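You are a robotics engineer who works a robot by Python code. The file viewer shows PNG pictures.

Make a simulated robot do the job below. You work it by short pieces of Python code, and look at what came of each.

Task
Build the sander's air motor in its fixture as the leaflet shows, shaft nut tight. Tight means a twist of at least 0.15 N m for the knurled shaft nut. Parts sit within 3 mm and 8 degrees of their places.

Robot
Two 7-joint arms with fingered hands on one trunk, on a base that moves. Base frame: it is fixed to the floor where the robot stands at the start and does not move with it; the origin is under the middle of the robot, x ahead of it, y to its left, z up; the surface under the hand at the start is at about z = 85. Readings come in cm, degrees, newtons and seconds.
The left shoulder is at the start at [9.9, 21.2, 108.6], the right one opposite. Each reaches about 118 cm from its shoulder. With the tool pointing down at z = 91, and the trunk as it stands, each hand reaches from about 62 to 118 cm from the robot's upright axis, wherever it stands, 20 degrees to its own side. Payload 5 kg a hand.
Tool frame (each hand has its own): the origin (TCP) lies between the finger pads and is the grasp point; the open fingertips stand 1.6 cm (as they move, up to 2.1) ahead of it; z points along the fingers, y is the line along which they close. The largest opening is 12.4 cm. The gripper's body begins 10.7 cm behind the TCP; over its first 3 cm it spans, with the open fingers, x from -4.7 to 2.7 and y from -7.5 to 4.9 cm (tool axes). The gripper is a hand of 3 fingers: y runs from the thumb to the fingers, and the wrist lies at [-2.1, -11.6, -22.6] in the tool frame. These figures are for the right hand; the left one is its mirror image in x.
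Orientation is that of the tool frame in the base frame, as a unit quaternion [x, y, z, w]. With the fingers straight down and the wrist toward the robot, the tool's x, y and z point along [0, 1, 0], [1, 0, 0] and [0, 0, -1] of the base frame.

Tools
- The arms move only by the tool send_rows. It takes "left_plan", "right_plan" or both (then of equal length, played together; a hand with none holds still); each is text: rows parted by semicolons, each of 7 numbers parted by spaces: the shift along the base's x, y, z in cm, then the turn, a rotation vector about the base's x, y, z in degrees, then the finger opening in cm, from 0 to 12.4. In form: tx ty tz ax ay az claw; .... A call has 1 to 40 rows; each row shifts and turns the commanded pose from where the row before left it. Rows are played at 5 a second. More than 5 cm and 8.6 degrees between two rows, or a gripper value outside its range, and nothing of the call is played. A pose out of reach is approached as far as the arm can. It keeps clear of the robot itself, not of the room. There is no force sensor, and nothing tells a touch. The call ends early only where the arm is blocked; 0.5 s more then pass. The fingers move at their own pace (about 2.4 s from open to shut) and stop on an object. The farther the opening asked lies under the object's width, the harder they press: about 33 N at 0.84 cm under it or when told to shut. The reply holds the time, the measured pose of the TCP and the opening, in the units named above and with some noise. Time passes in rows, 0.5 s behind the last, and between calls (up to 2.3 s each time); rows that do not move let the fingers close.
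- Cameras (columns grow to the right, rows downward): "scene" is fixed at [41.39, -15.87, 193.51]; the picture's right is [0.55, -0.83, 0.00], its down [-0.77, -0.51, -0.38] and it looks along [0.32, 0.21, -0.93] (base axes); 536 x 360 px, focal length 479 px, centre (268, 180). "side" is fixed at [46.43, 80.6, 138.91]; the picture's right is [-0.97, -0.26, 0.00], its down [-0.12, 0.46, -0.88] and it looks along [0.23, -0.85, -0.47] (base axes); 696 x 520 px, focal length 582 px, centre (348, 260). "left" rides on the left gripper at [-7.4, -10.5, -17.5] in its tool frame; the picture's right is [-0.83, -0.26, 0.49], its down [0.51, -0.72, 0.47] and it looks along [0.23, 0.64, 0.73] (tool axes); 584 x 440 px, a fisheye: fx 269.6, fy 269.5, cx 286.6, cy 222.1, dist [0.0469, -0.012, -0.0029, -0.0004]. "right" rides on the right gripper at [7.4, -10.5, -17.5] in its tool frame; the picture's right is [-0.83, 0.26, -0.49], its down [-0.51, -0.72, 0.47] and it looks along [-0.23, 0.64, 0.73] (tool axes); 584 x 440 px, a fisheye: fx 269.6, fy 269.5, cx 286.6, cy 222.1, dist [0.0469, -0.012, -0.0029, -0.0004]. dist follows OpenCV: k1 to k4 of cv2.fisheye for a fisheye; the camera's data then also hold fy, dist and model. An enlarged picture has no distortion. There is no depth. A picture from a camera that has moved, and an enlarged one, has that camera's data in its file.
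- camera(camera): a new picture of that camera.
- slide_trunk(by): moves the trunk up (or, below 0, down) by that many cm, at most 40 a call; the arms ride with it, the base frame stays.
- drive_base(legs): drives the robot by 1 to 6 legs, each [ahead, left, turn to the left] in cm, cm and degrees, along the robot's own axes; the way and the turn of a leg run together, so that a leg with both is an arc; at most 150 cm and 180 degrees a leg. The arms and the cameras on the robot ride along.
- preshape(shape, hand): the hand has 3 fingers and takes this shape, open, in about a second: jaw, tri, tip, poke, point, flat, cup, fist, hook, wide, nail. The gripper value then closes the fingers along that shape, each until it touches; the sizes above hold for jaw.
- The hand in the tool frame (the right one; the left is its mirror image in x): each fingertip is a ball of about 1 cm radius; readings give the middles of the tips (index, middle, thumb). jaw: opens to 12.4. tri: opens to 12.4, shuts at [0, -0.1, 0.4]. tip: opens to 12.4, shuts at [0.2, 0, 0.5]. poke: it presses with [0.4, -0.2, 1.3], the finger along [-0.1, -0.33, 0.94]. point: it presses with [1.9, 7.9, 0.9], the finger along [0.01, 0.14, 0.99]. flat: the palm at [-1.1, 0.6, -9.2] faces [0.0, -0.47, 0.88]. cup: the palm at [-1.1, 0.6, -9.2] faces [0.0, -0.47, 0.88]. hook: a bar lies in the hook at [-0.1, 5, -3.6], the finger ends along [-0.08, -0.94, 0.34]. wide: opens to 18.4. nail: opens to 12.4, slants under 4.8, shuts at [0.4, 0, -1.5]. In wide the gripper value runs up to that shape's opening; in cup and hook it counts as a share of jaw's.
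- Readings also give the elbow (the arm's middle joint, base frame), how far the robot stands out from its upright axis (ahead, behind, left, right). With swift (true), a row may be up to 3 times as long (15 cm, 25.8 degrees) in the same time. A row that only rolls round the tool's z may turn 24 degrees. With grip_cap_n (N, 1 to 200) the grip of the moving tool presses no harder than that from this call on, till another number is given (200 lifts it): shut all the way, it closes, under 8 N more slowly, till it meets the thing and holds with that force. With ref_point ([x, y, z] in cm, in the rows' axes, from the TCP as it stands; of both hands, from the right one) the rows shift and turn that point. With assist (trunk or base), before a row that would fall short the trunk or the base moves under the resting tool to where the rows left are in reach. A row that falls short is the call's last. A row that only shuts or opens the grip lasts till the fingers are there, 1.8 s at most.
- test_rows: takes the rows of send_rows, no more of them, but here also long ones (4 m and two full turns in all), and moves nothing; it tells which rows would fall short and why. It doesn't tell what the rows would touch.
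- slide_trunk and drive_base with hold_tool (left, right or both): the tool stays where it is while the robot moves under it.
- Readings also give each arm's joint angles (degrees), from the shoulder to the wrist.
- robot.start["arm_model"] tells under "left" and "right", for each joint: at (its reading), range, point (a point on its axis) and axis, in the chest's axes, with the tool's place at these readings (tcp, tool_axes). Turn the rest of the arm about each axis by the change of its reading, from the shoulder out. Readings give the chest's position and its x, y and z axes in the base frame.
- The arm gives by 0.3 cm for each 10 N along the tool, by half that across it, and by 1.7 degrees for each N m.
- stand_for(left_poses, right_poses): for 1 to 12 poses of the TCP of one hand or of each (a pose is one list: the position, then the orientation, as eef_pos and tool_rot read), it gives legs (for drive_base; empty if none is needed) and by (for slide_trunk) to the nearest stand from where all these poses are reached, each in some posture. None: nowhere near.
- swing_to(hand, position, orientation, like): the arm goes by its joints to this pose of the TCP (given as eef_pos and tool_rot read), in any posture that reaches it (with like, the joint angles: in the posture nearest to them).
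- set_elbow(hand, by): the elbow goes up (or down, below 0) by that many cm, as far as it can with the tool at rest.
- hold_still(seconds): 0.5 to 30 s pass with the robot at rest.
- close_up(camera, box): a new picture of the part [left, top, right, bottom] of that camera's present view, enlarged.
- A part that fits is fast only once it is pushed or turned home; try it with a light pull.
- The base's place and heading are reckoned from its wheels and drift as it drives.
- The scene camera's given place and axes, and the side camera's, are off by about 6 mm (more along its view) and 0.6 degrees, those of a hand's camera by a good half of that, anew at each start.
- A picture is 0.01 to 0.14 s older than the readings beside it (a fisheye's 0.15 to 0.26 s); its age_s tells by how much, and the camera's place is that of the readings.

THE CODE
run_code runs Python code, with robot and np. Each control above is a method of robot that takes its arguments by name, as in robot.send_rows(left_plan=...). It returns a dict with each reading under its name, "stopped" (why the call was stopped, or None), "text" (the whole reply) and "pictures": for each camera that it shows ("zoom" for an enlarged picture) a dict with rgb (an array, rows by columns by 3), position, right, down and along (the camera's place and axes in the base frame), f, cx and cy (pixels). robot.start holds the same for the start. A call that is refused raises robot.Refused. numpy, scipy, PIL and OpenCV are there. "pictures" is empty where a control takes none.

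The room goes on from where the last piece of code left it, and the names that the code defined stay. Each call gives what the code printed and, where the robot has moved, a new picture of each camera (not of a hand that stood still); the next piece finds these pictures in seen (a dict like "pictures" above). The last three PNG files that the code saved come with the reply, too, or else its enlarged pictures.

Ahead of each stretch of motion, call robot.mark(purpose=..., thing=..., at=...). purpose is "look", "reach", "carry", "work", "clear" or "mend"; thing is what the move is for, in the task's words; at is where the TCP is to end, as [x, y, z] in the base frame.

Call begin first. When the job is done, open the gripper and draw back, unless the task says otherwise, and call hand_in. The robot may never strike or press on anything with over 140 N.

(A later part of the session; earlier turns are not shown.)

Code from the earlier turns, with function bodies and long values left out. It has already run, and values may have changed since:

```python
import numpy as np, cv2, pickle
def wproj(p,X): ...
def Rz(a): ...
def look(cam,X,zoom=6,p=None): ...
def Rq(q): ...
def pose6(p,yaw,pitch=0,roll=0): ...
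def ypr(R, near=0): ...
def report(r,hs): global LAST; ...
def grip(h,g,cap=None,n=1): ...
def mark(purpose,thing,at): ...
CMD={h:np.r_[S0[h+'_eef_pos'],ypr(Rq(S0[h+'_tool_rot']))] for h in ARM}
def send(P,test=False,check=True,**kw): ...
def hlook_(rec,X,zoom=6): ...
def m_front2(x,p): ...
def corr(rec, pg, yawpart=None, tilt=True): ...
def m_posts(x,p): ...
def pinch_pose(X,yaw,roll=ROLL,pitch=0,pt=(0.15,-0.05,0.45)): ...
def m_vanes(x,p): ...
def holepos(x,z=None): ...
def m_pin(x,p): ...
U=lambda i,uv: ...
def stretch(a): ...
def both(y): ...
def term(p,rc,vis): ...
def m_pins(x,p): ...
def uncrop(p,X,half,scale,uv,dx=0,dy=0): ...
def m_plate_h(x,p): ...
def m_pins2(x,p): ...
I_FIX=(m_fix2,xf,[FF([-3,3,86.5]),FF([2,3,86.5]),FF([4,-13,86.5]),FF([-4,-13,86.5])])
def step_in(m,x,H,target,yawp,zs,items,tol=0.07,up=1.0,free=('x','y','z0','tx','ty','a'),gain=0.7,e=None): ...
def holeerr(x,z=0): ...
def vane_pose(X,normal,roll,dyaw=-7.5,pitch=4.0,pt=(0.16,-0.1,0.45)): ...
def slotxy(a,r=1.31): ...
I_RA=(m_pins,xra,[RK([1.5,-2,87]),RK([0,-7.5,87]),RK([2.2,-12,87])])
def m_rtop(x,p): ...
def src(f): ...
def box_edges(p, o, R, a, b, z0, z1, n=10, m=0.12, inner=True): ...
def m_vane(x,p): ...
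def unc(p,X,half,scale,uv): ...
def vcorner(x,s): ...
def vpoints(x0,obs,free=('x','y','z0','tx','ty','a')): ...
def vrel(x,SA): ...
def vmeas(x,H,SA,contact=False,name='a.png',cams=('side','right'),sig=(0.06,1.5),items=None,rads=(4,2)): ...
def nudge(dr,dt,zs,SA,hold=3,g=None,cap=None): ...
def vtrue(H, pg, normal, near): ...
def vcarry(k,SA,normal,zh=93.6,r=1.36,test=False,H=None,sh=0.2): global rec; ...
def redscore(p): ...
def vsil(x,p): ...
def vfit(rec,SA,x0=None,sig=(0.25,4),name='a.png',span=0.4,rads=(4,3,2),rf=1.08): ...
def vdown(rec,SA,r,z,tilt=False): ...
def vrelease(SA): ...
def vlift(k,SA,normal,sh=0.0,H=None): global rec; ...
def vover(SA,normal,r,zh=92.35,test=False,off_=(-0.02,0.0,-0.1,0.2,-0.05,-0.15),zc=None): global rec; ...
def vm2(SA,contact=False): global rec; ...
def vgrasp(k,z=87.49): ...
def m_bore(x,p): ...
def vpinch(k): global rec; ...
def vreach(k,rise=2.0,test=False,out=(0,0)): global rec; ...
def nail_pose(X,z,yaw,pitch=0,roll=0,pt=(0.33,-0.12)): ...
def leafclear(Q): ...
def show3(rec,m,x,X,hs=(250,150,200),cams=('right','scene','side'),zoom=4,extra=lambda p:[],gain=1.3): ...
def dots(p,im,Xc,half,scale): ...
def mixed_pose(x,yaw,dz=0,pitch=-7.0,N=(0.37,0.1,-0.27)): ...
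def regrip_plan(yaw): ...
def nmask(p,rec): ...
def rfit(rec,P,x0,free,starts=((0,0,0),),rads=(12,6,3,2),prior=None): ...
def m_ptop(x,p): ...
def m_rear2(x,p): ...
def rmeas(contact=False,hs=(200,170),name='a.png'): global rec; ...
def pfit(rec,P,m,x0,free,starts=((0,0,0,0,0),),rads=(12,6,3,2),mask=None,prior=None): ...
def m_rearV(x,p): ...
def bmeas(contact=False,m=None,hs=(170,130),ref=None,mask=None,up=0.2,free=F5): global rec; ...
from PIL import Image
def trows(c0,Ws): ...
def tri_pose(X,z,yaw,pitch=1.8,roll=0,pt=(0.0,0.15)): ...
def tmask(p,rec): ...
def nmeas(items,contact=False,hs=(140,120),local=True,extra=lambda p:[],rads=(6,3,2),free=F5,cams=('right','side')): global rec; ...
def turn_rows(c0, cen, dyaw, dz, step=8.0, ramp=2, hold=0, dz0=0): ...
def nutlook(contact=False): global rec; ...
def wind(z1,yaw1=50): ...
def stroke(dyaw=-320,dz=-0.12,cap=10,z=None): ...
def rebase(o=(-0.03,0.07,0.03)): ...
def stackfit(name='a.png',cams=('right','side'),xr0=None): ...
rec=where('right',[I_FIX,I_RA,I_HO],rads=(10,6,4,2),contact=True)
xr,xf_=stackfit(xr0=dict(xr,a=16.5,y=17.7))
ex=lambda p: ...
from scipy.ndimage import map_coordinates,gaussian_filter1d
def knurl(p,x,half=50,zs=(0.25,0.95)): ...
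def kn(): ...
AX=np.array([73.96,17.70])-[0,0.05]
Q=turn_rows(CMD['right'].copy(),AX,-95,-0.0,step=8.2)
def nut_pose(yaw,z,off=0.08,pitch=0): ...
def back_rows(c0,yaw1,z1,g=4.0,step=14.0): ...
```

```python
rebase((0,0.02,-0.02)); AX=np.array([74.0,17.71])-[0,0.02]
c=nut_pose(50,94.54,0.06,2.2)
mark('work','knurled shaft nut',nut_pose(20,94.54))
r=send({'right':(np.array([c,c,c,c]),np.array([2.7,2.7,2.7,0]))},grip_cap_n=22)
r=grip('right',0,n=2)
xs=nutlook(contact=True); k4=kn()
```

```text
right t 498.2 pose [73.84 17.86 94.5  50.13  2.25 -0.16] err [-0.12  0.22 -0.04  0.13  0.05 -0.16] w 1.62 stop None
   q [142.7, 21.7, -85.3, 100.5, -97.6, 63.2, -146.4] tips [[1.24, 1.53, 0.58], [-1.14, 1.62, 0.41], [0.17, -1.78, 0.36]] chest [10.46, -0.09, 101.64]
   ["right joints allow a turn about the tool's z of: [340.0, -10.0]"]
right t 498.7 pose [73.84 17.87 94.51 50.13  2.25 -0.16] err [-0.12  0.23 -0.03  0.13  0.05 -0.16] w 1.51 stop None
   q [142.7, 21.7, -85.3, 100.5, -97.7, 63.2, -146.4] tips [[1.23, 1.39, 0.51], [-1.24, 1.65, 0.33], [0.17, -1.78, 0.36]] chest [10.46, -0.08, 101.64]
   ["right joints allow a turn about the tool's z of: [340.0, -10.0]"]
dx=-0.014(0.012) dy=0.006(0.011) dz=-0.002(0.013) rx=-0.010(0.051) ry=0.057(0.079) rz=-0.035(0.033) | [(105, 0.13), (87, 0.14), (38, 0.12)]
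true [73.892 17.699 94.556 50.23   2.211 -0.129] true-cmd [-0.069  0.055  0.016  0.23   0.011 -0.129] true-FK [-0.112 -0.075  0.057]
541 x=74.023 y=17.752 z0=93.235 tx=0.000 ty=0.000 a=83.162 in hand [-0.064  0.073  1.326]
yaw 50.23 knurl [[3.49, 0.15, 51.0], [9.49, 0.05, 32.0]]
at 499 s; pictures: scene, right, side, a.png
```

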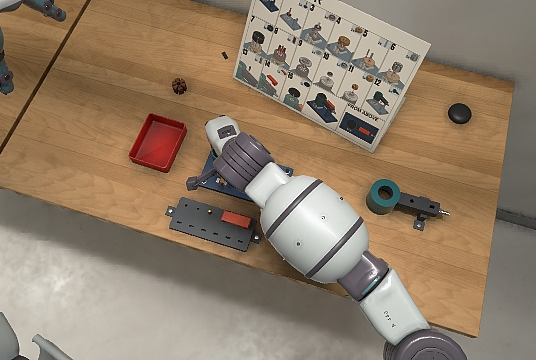

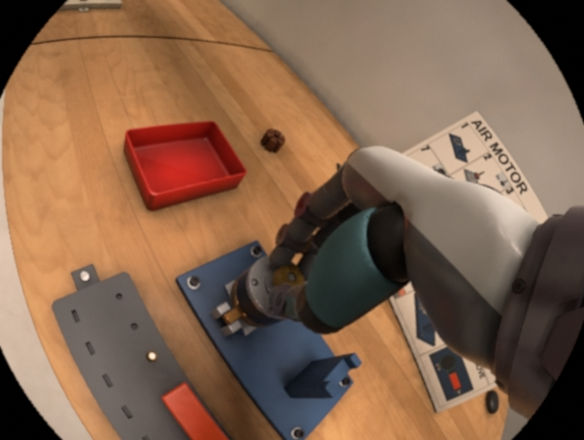

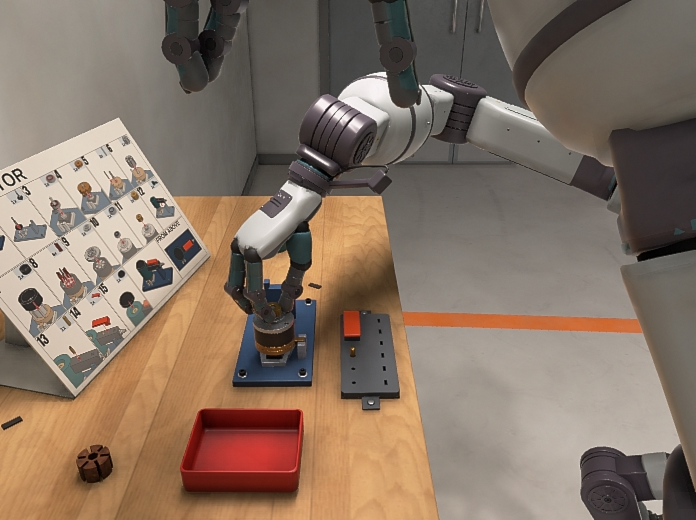

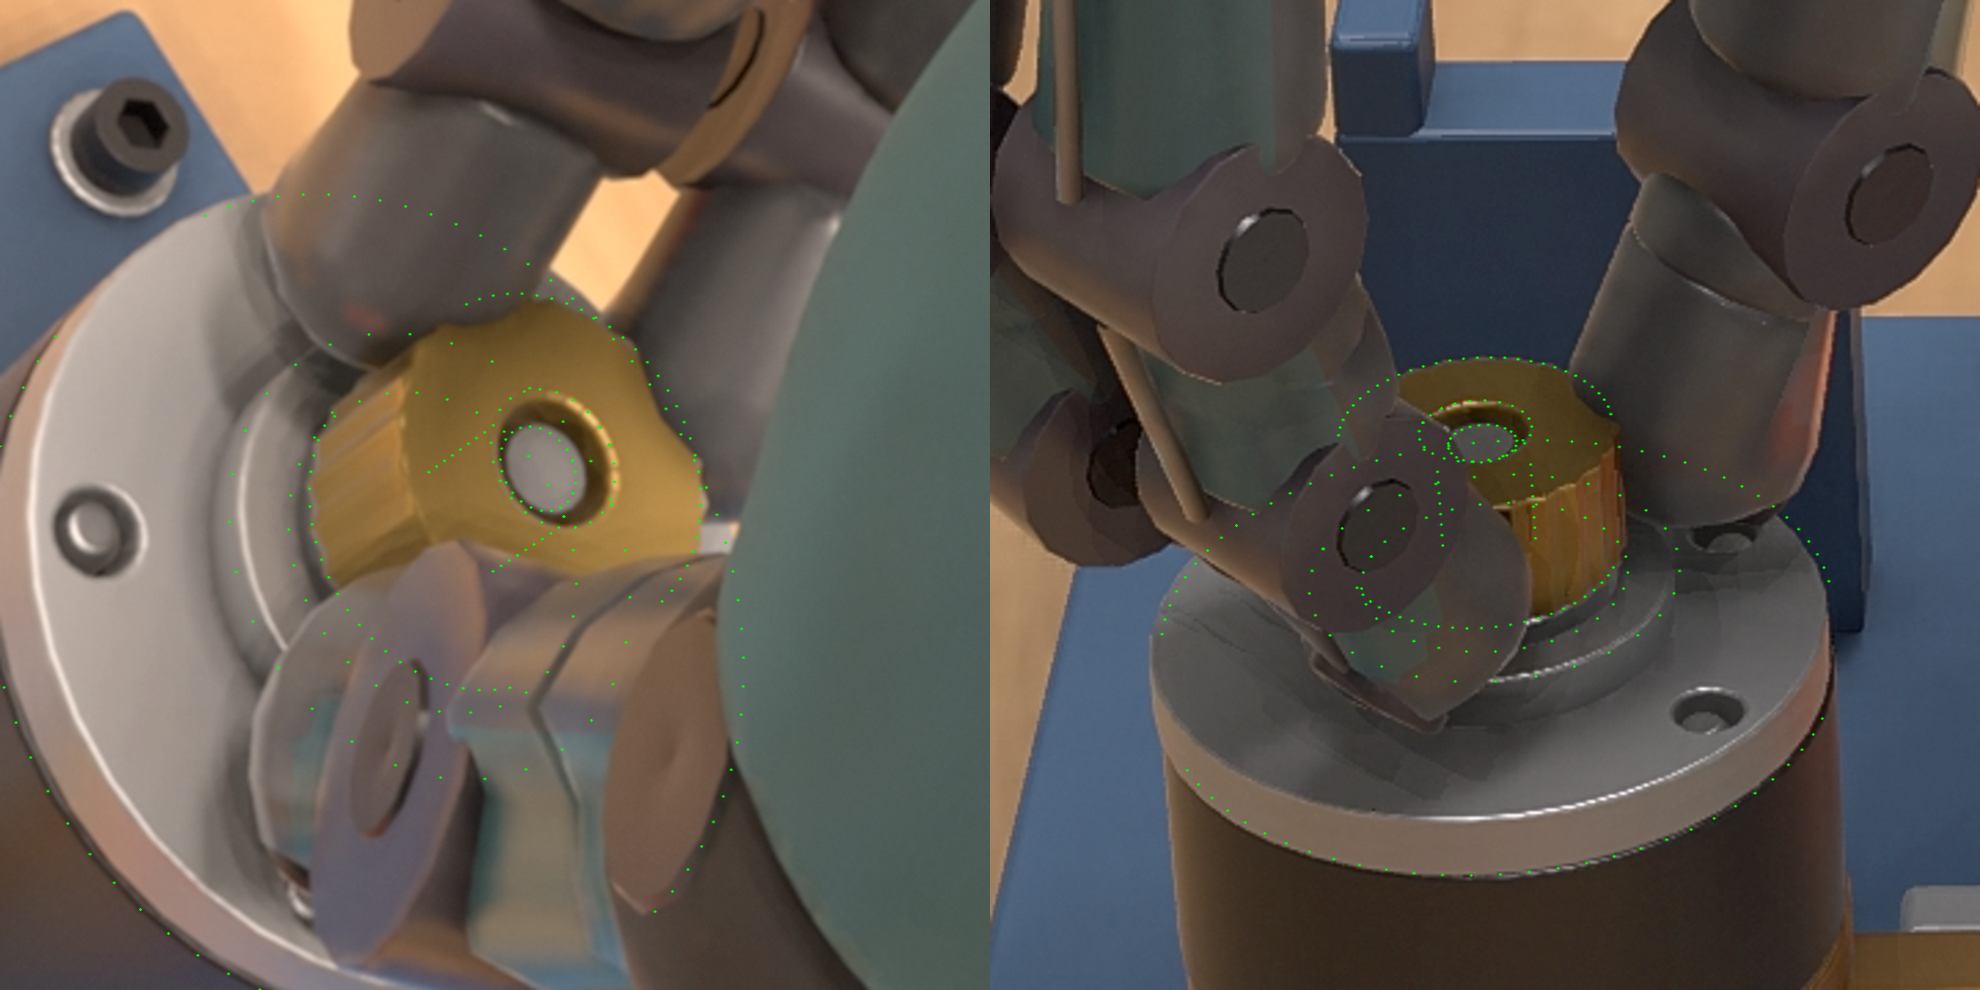

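```python
def strip(p,x,a0,half=60,res=0.125):
    c=np.array([x['x'],x['y']]); th=a0+np.arange(-half,half,res); out=[]
    for z in x['z0']+np.linspace(1.4,-0.15,110):
        uv=wproj(p,np.c_[c[0]+1.155*np.cos(np.radians(th)),c[1]+1.155*np.sin(np.radians(th)),np.full(len(th),z)])
        out.append(np.stack([map_coordinates(p['rgb'][...,k].astype(float),[uv[:,1],uv[:,0]],order=3) for k in range(3)],-1))
    I=np.clip(np.array(out)*1.5,0,255).astype(np.uint8)
    for j in np.where(np.abs((th+1e-6)%15)<res*0.99)[0]: I[:8,j]=(0,255,0); I[-8:,j]=(0,255,0)
    return I
STR=[]
def strips(xfix=None):
    x=xfix or rec['x']; P=[hlook_(rec,[x['x'],x['y'],93.8],6),look('side',[x['x'],x['y'],93.8],6)]
    a=np.degrees(np.arctan2(*(P[0]['t'][:2]-[x['x'],x['y']])[::-1]))%360
    STR.append((rec['v'][3],np.hstack([strip(P[0],x,15*round(A0/15)),strip(P[1],x,112.5)])))
    Image.fromarray(np.vstack([s for _,s in STR[-8:]])).resize((1920,len(STR[-8:])*160)).save('b.png'); print('cam az',round(a),'yaws',[round(y,1) for y,_ in STR[-8:]])
XN=dict(xs,x=74.014,y=17.705,z0=93.219); A0=180
strips(XN)
Q=turn_rows(CMD['right'].copy(),AX,-7.5,0,step=2.5,hold=3); r=send({'right':(Q,np.zeros(len(Q)))})
xs=nutlook(contact=True); k5=kn(); strips(XN)
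```

```text
cam az 196 yaws [np.float64(50.2)]
right t 500.4 pose [73.83 17.89 94.5  42.86  2.32  0.14] err [-0.13  0.24 -0.04  0.36  0.12  0.14] w 1.53 stop None
   q [143.9, 21.2, -86.5, 101.8, -101.6, 65.4, -136.7] tips [[1.25, 1.41, 0.37], [-1.24, 1.65, 0.33], [-0.11, -1.82, 0.32]] chest [10.45, -0.07, 101.64]
   ["right joints allow a turn about the tool's z of: [330.0, -20.0]"]
dx=0.023(0.010) dy=0.035(0.010) dz=0.073(0.010) rx=0.042(0.047) ry=-0.092(0.062) rz=0.010(0.026) | [(104, 0.36), (96, 0.25), (30, 0.19), (57, 0.35)]
true [73.894 17.717 94.535 42.87   2.244  0.12 ] true-cmd [-0.062  0.067 -0.005  0.37   0.044  0.12 ] true-FK [-0.09  -0.04   0.131]
649 x=74.054 y=17.712 z0=93.242 tx=0.000 ty=0.000 a=83.162 in hand [-0.115  0.063  1.296]
yaw 42.87 knurl [[6.89, 0.12, 54.75], [6.78, 0.17, 37.75]]
cam az 189 yaws [np.float64(50.2), np.float64(42.9)]
at 500 s; pictures: scene, right, side, a.png, b.png
```

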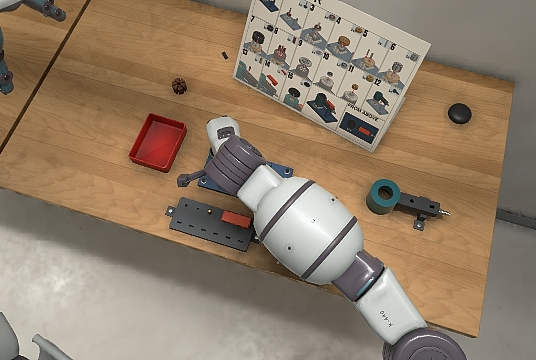

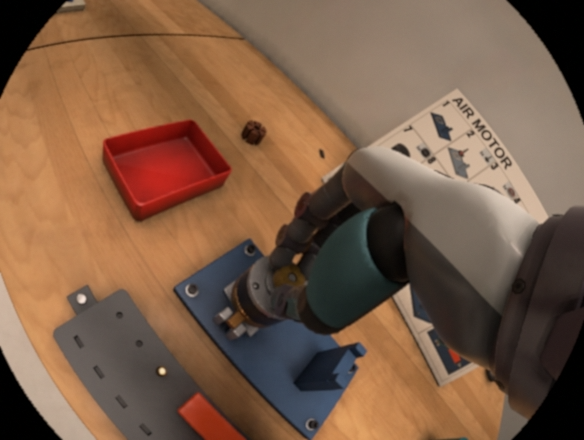

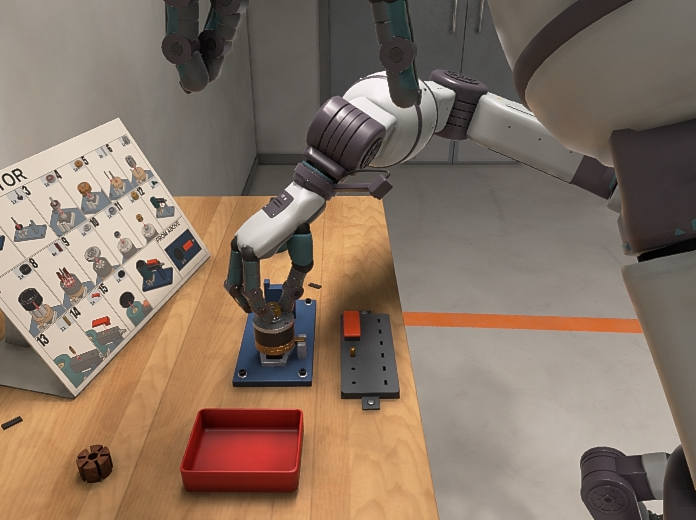

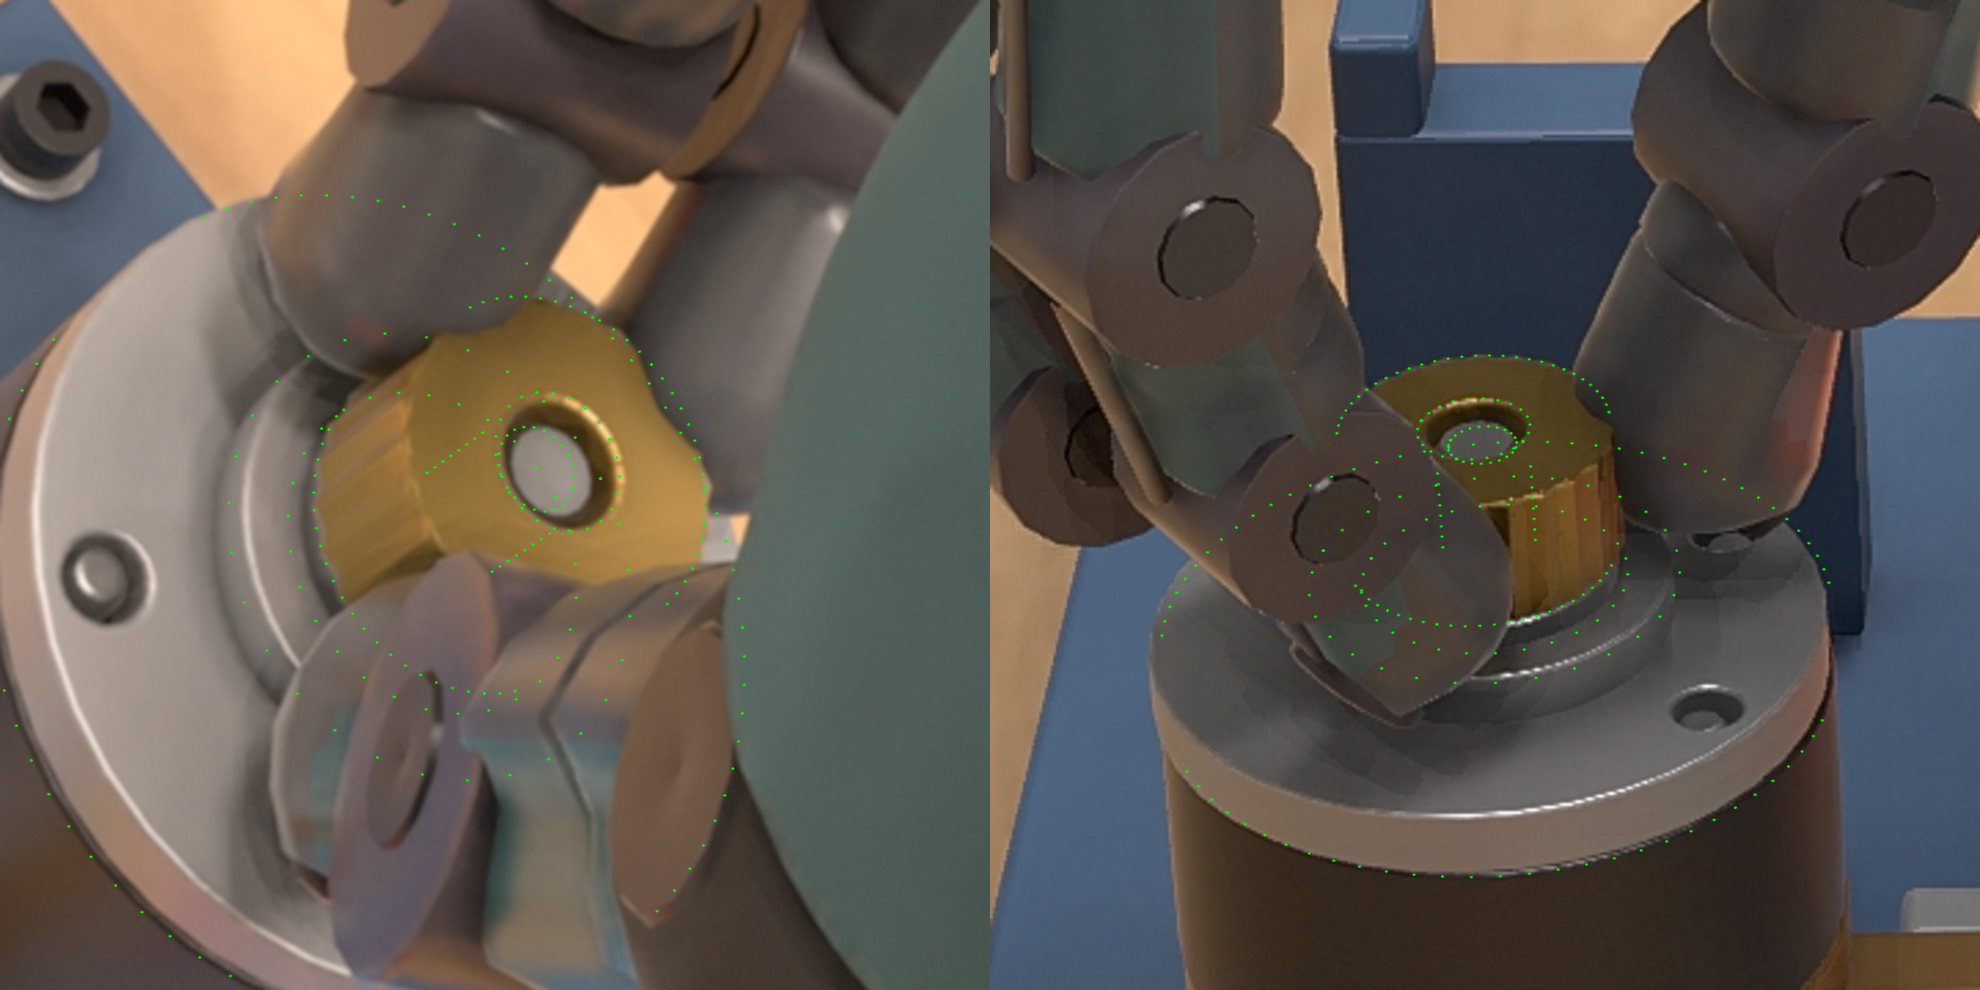

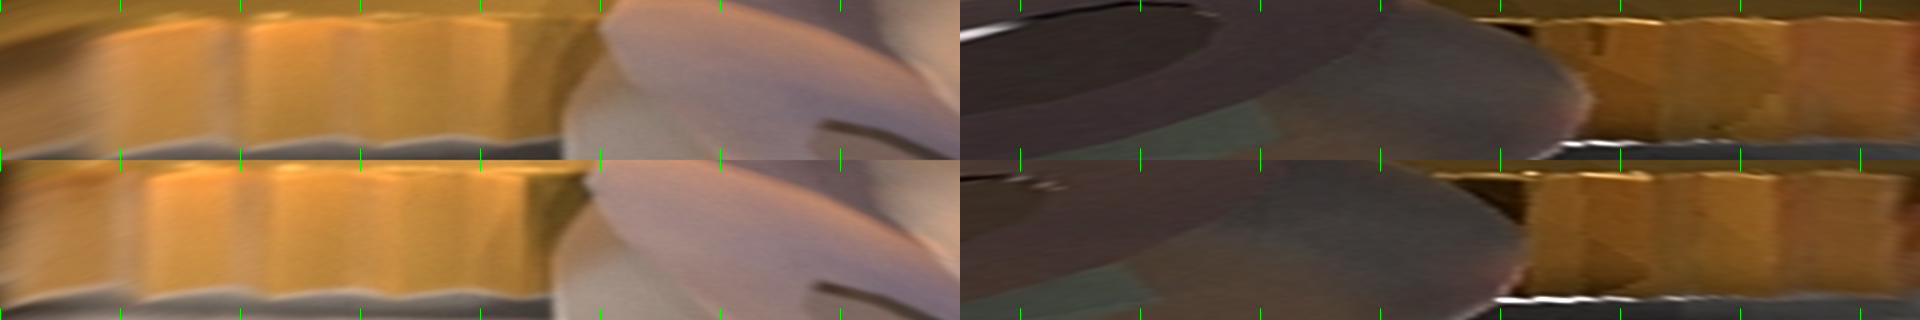

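```python
Q=turn_rows(CMD['right'].copy(),AX,-10,-0.03,step=2.5,hold=3); r=send({'right':(Q,np.zeros(len(Q)))})
xs=nutlook(contact=True); k6=kn(); strips(XN)
```

```text
right t 502.3 pose [73.85 17.88 94.5  33.28  2.05  0.06] err [-0.1   0.22 -0.01  0.78 -0.15  0.06] w 1.51 stop None
   q [145.5, 19.9, -87.8, 102.7, -105.6, 69.6, -124.9] tips [[1.25, 1.24, 0.38], [-1.24, 1.65, 0.33], [-0.21, -1.82, 0.3]] chest [10.43, -0.06, 101.64]
   ["right joints allow a turn about the tool's z of: [320.0, -30.0]"]
dx=-0.039(0.009) dy=-0.080(0.006) dz=-0.134(0.010) rx=-0.177(0.033) ry=-0.032(0.051) rz=-0.018(0.015) | [(54, 0.2), (93, 0.33), (50, 0.14), (66, 0.24)]
true [73.903 17.683 94.515 33.207  2.192  0.077] true-cmd [-0.047  0.026  0.005  0.707 -0.008  0.077] true-FK [-0.128 -0.12  -0.004]
579 x=74.107 y=17.692 z0=93.281 tx=0.000 ty=0.000 a=83.162 in hand [-0.106  0.128  1.24 ]
yaw 33.21 knurl [[5.56, 0.39, 59.5], [5.71, 0.1, 39.0]]
cam az 180 yaws [np.float64(50.2), np.float64(42.9), np.float64(33.2)]
at 502 s; pictures: scene, right, side, a.png, b.png
```

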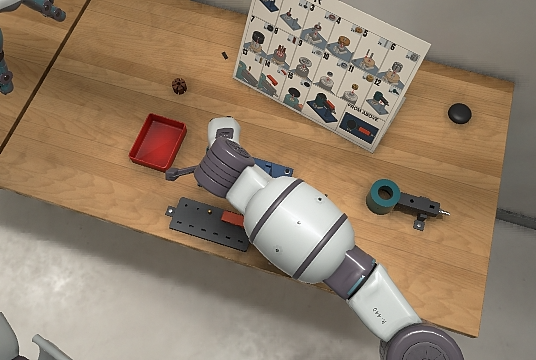

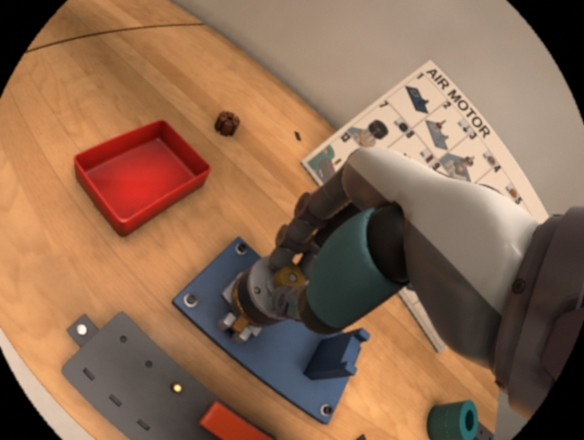

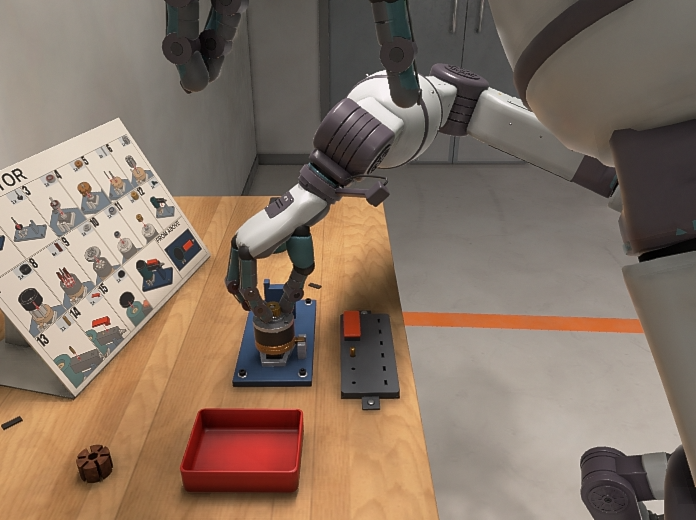

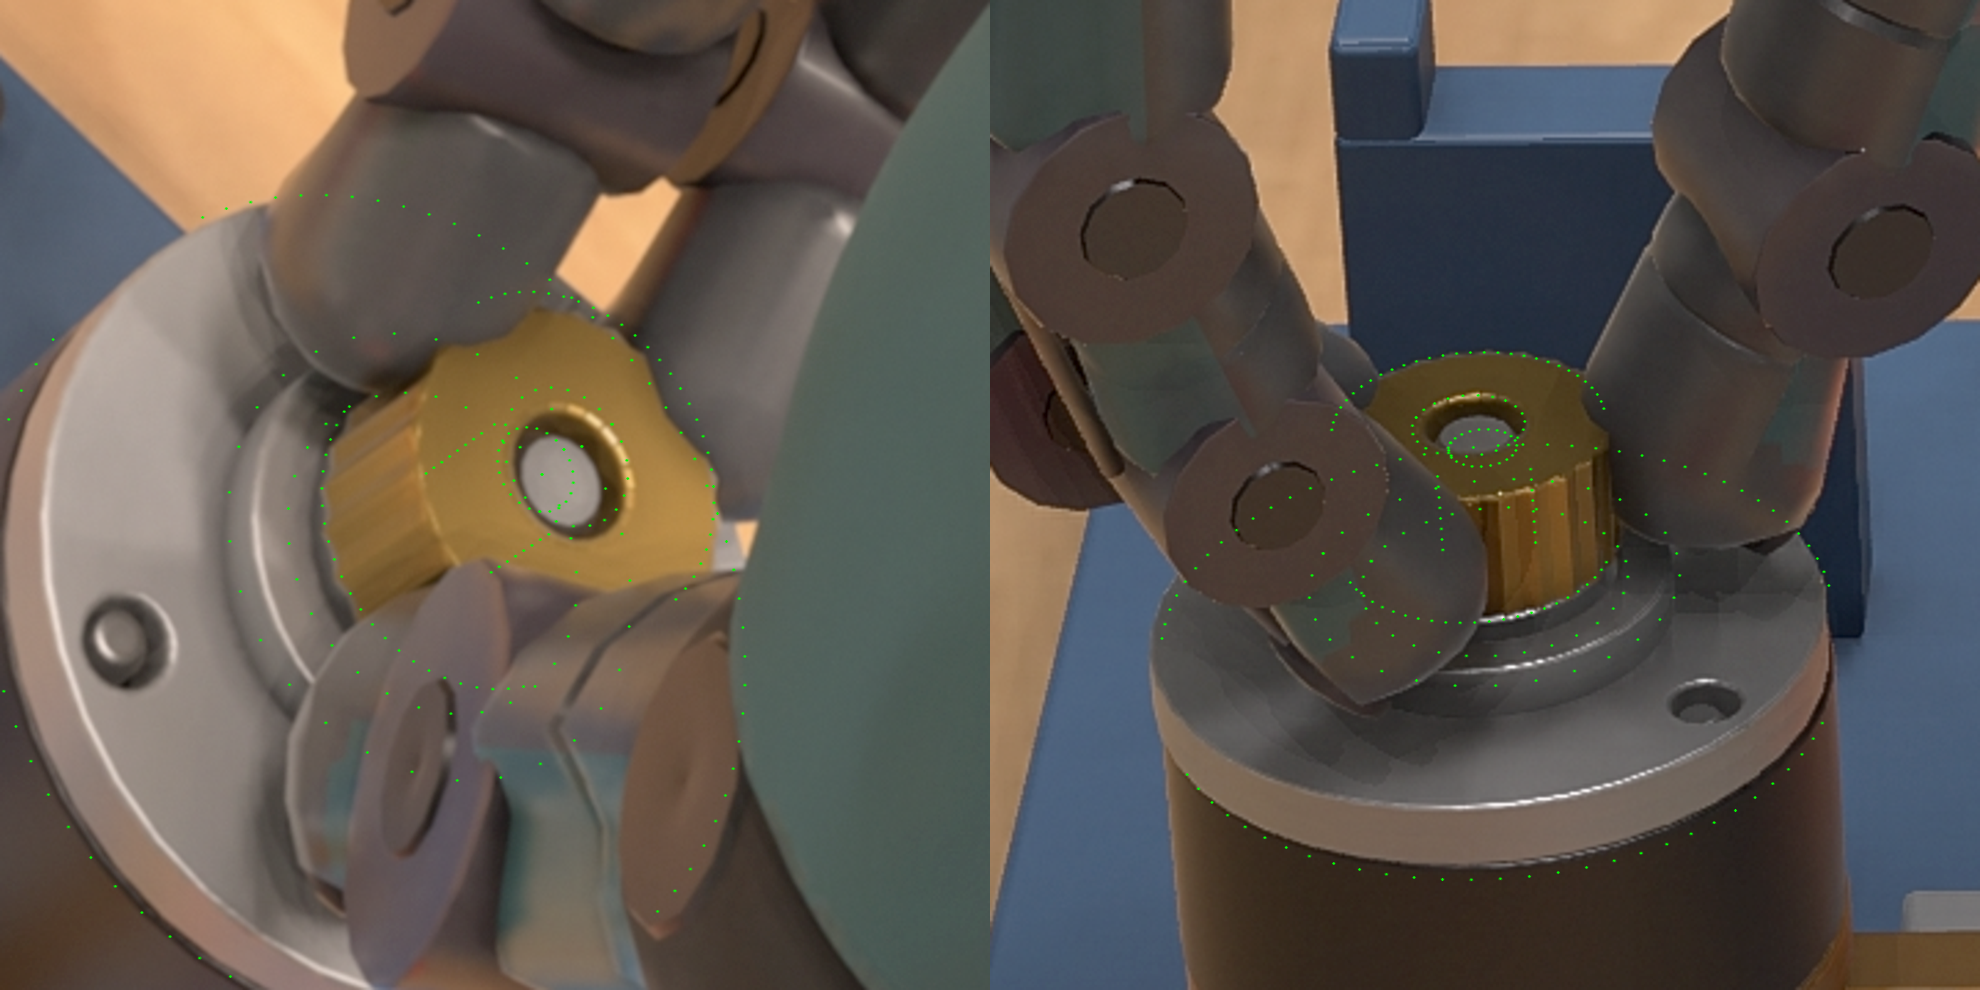

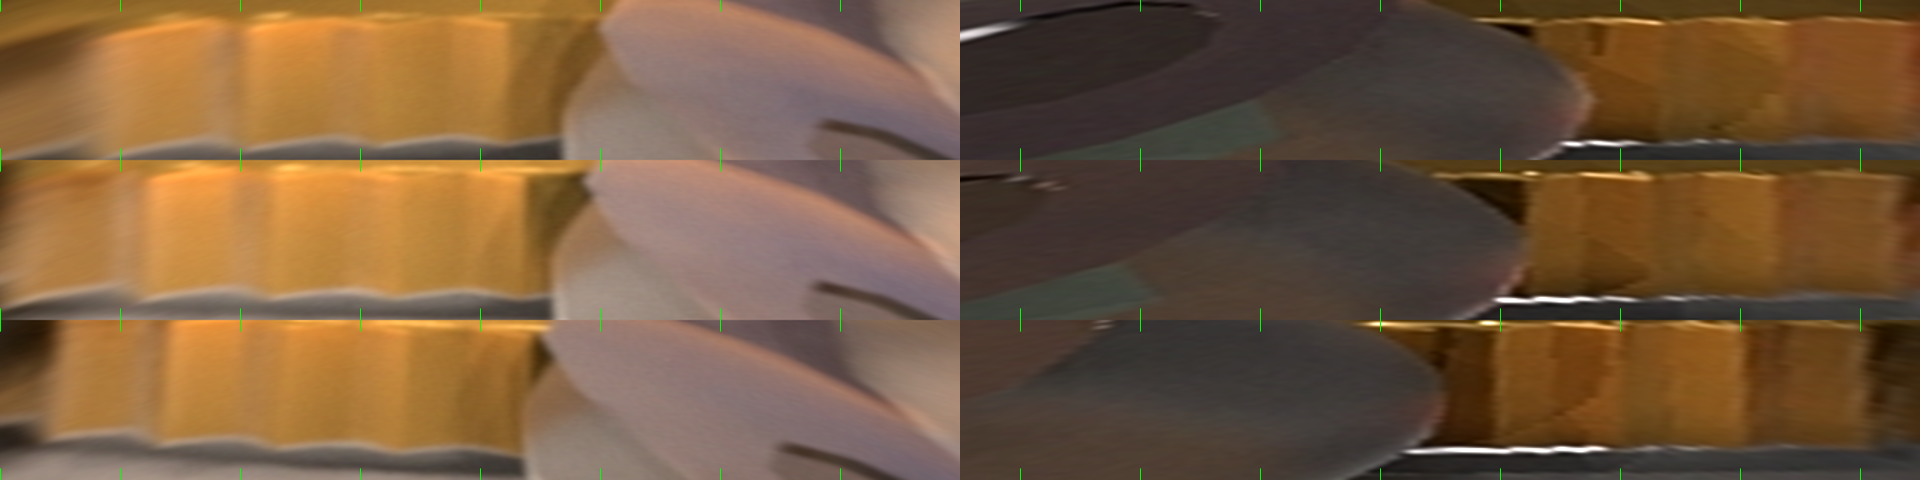

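```python
Q=turn_rows(CMD['right'].copy(),AX,-6,-0.03,step=2.0,hold=3); Q[:,:2]+=np.minimum(1,np.arange(1,len(Q)+1)/4)[:,None]*np.array([-0.08,0.06])
r=send({'right':(Q,np.zeros(len(Q)))})
xs=nutlook(contact=True); k7=kn(); strips(XN); v_load=rec['v'].copy()
```

```text
right t 504.0 pose [73.84 17.9  94.48 27.33  2.12 -0.18] err [-0.03  0.18  0.    0.83 -0.08 -0.18] w 1.53 stop None
   q [147.1, 18.8, -89.7, 103.2, -107.3, 71.7, -117.4] tips [[1.25, 1.24, 0.38], [-1.3, 1.7, 0.45], [0.0, -1.77, 0.33]] chest [10.33, 0.04, 101.78]
   ["right joints allow a turn about the tool's z of: [310.0, -40.0]"]
dx=0.084(0.010) dy=-0.121(0.006) dz=0.043(0.011) rx=0.082(0.032) ry=0.014(0.054) rz=-0.036(0.015) | [(51, 0.19), (95, 0.45), (48, 0.11), (115, 0.34)]
true [73.82  17.811 94.473 27.245  2.315 -0.104] true-cmd [-0.046  0.087 -0.007  0.745  0.115 -0.104] true-FK [-0.045 -0.241  0.04 ]
618 x=73.981 y=17.696 z0=93.233 tx=0.000 ty=0.000 a=83.162 in hand [-0.173  0.041  1.243]
yaw 27.24 knurl [[11.48, 0.18, 48.0], [12.61, 0.09, 34.25]]
cam az 173 yaws [np.float64(50.2), np.float64(42.9), np.float64(33.2), np.float64(27.2)]
at 504 s; pictures: scene, right, side, a.png, b.png
```

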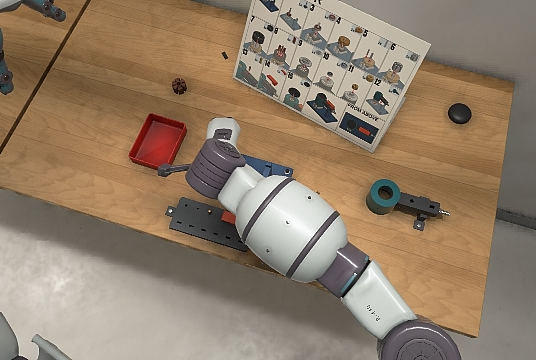

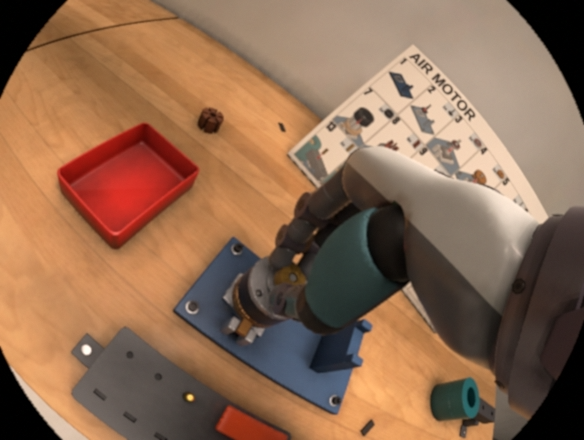

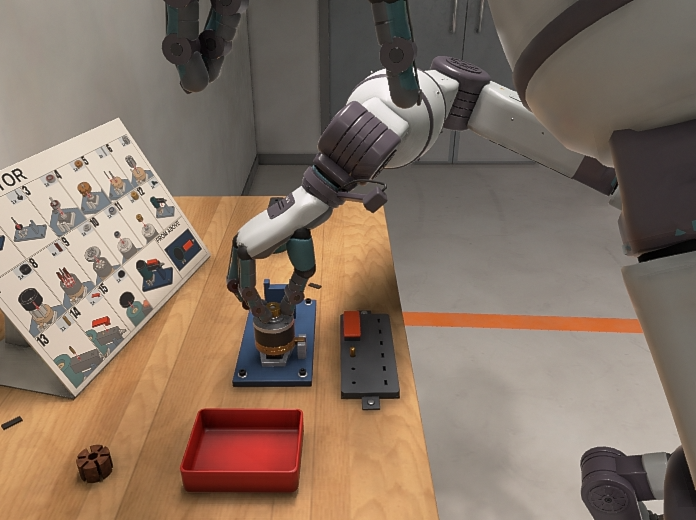

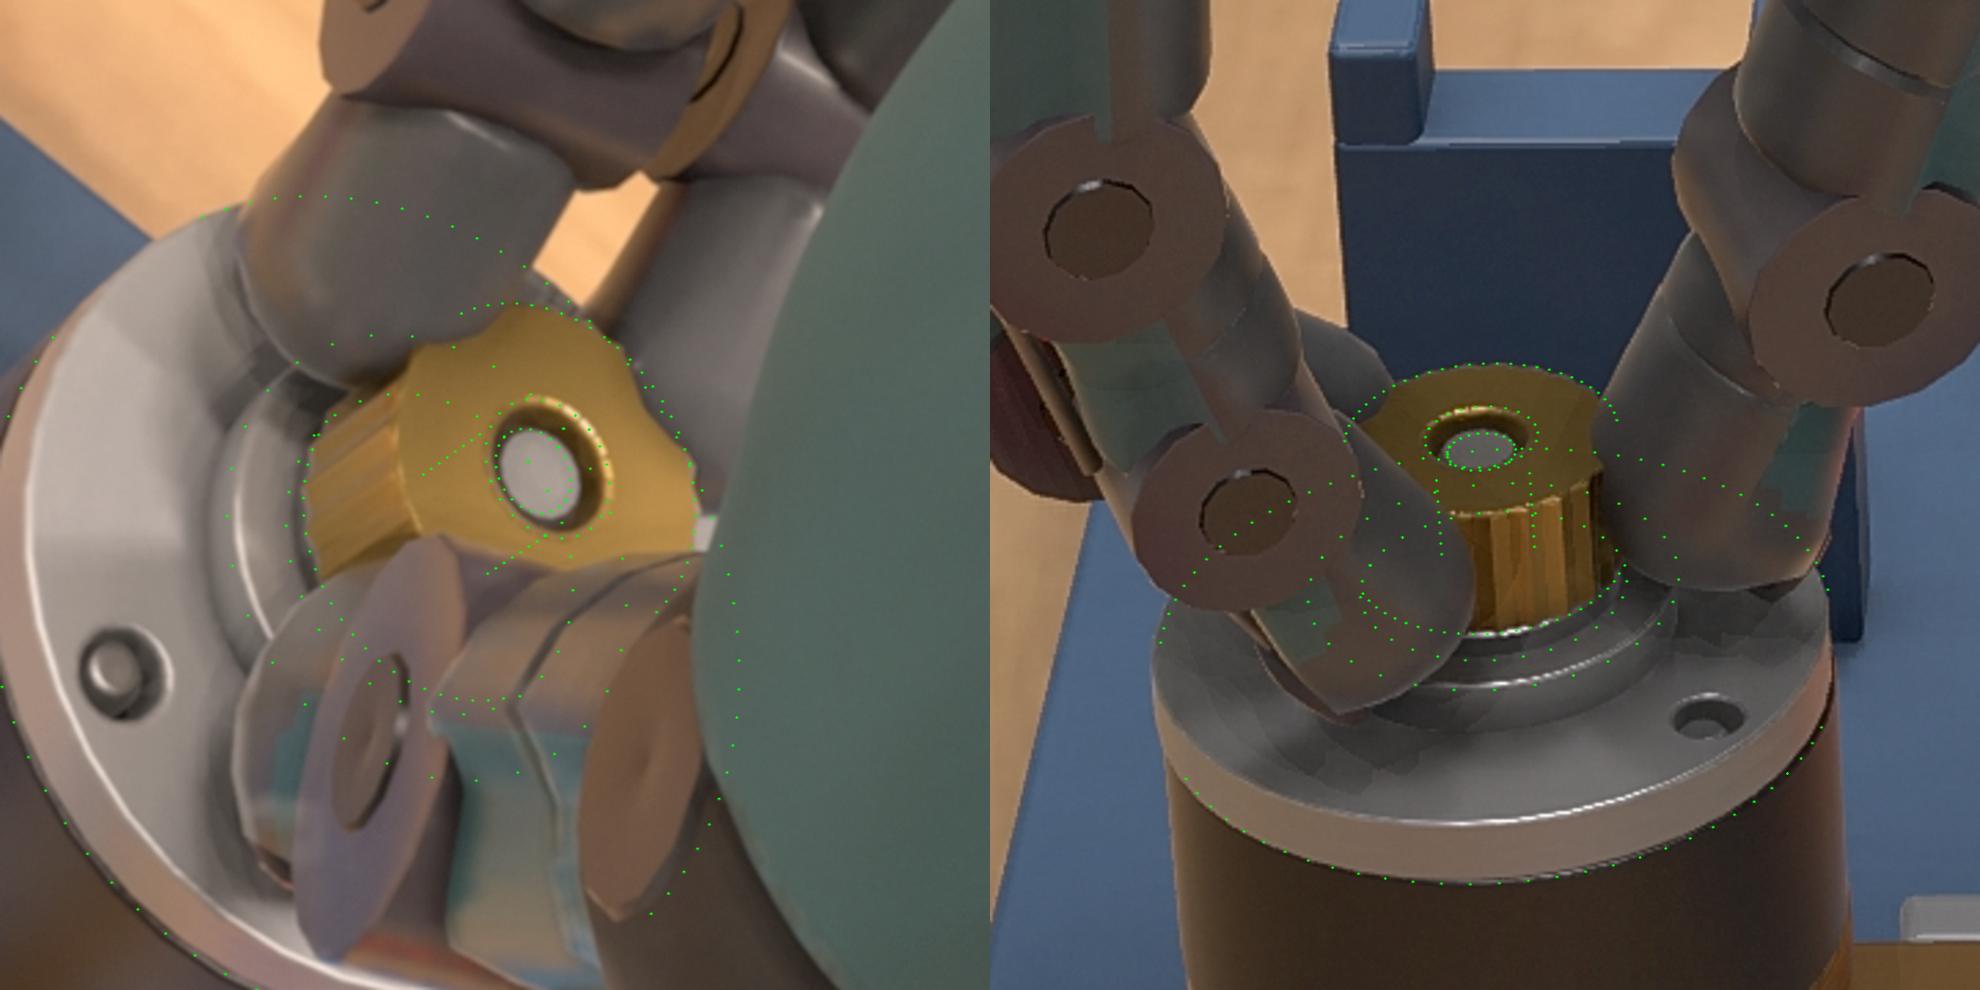

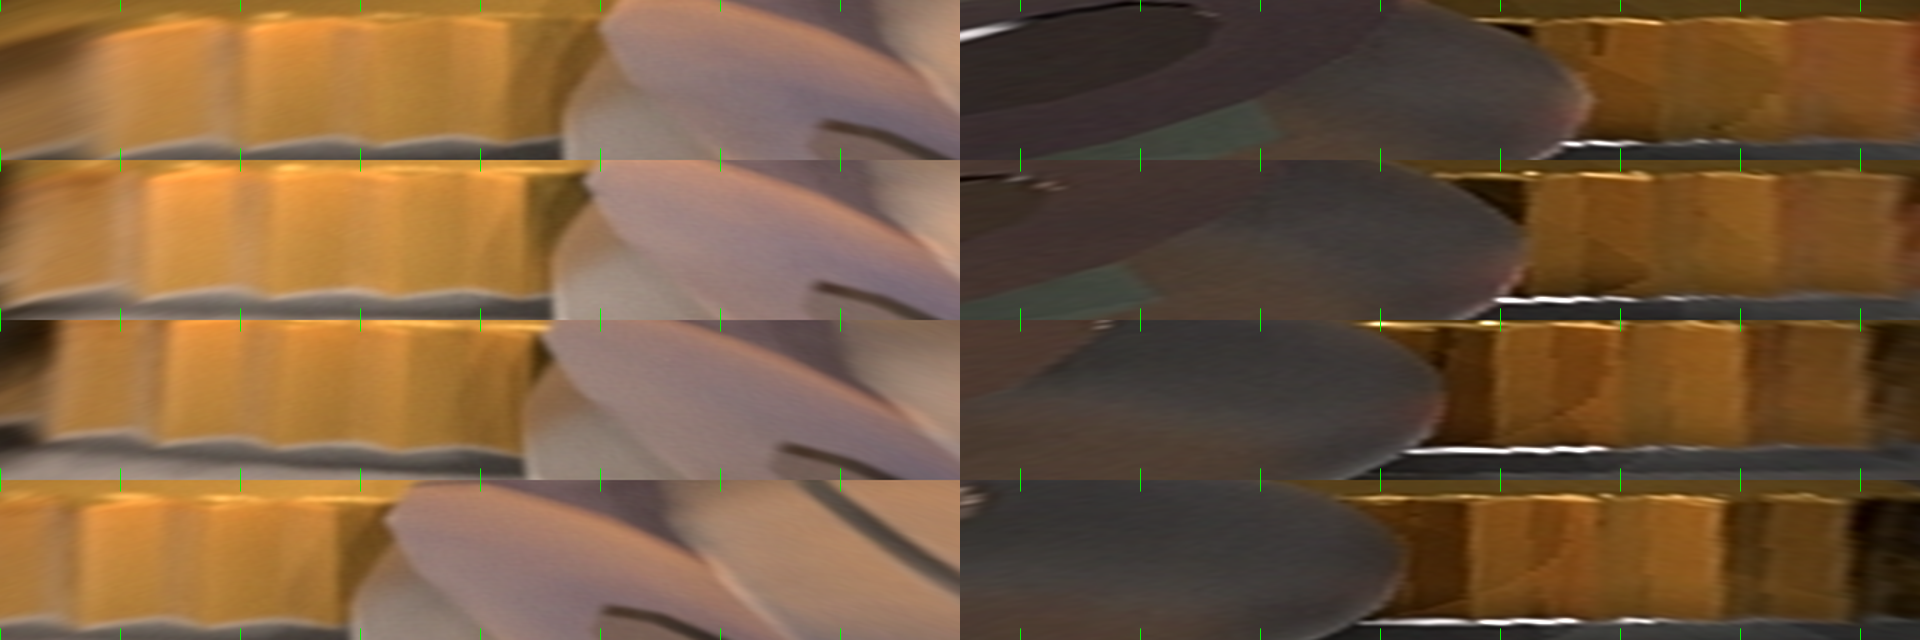

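```python
mark('clear','knurled shaft nut',CMD['right'])
y_load=ypr(Rq(LAST['right_tool_rot']),27)[0]
r=grip('right',4.2,n=3)
xs=nutlook(); k8=kn(); strips(XN)
y_free=ypr(Rq(LAST['right_tool_rot']),27)[0]
print('spring-back vision %.2f deg, reading %.2f deg -> %.2f N m'%(v_load[3]-rec['v'][3],y_load-y_free,(v_load[3]-rec['v'][3])/1.7))
xr,xf_=stackfit('c.png',xr0=dict(xr))
```

```text
right t 505.8 pose [73.82 17.82 94.32 26.91  2.06 -0.08] err [-0.05  0.1  -0.16  0.41 -0.14 -0.08] w 4.3 stop None
   q [147.1, 18.8, -89.8, 103.2, -107.3, 71.9, -117.1] tips [[1.18, 3.04, 0.48], [-1.17, 3.13, 0.49], [-0.09, -3.12, 0.31]] chest [10.37, 0.02, 101.78]
   ["right joints allow a turn about the tool's z of: [310.0, -40.0]"]
dx=0.009(0.010) dy=-0.005(0.006) dz=-0.033(0.012) rx=0.051(0.030) ry=-0.027(0.054) rz=0.031(0.013) | [(51, 0.27), (94, 0.46), (46, 0.09), (125, 0.29)]
true [73.88  17.716 94.378 26.859  2.165 -0.07 ] true-cmd [ 0.014 -0.007 -0.102  0.359 -0.035 -0.07 ] true-FK [-0.044 -0.213  0.08 ]
1270 x=73.983 y=17.703 z0=93.233 tx=0.000 ty=0.000 a=83.162 in hand [-0.057  0.042  1.148]
yaw 26.86 knurl [[12.21, 0.2, 100.0], [10.72, 0.19, 100.0]]
cam az 173 yaws [np.float64(50.2), np.float64(42.9), np.float64(33.2), np.float64(27.2), np.float64(26.9)]
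spring-back vision 0.39 deg, reading 0.41 deg -> 0.23 N m
1879 x=74.030 y=17.676 z0=91.880 tx=-0.136 ty=-0.069 a=17.043 in hand [-0.1    0.021  2.501]
1024 x=73.965 y=17.688 z0=88.163 tx=-0.124 ty=0.052 a=16.265 in hand [-0.056 -0.171  6.213]
at 506 s; pictures: scene, right, side, a.png, b.png, c.png
```

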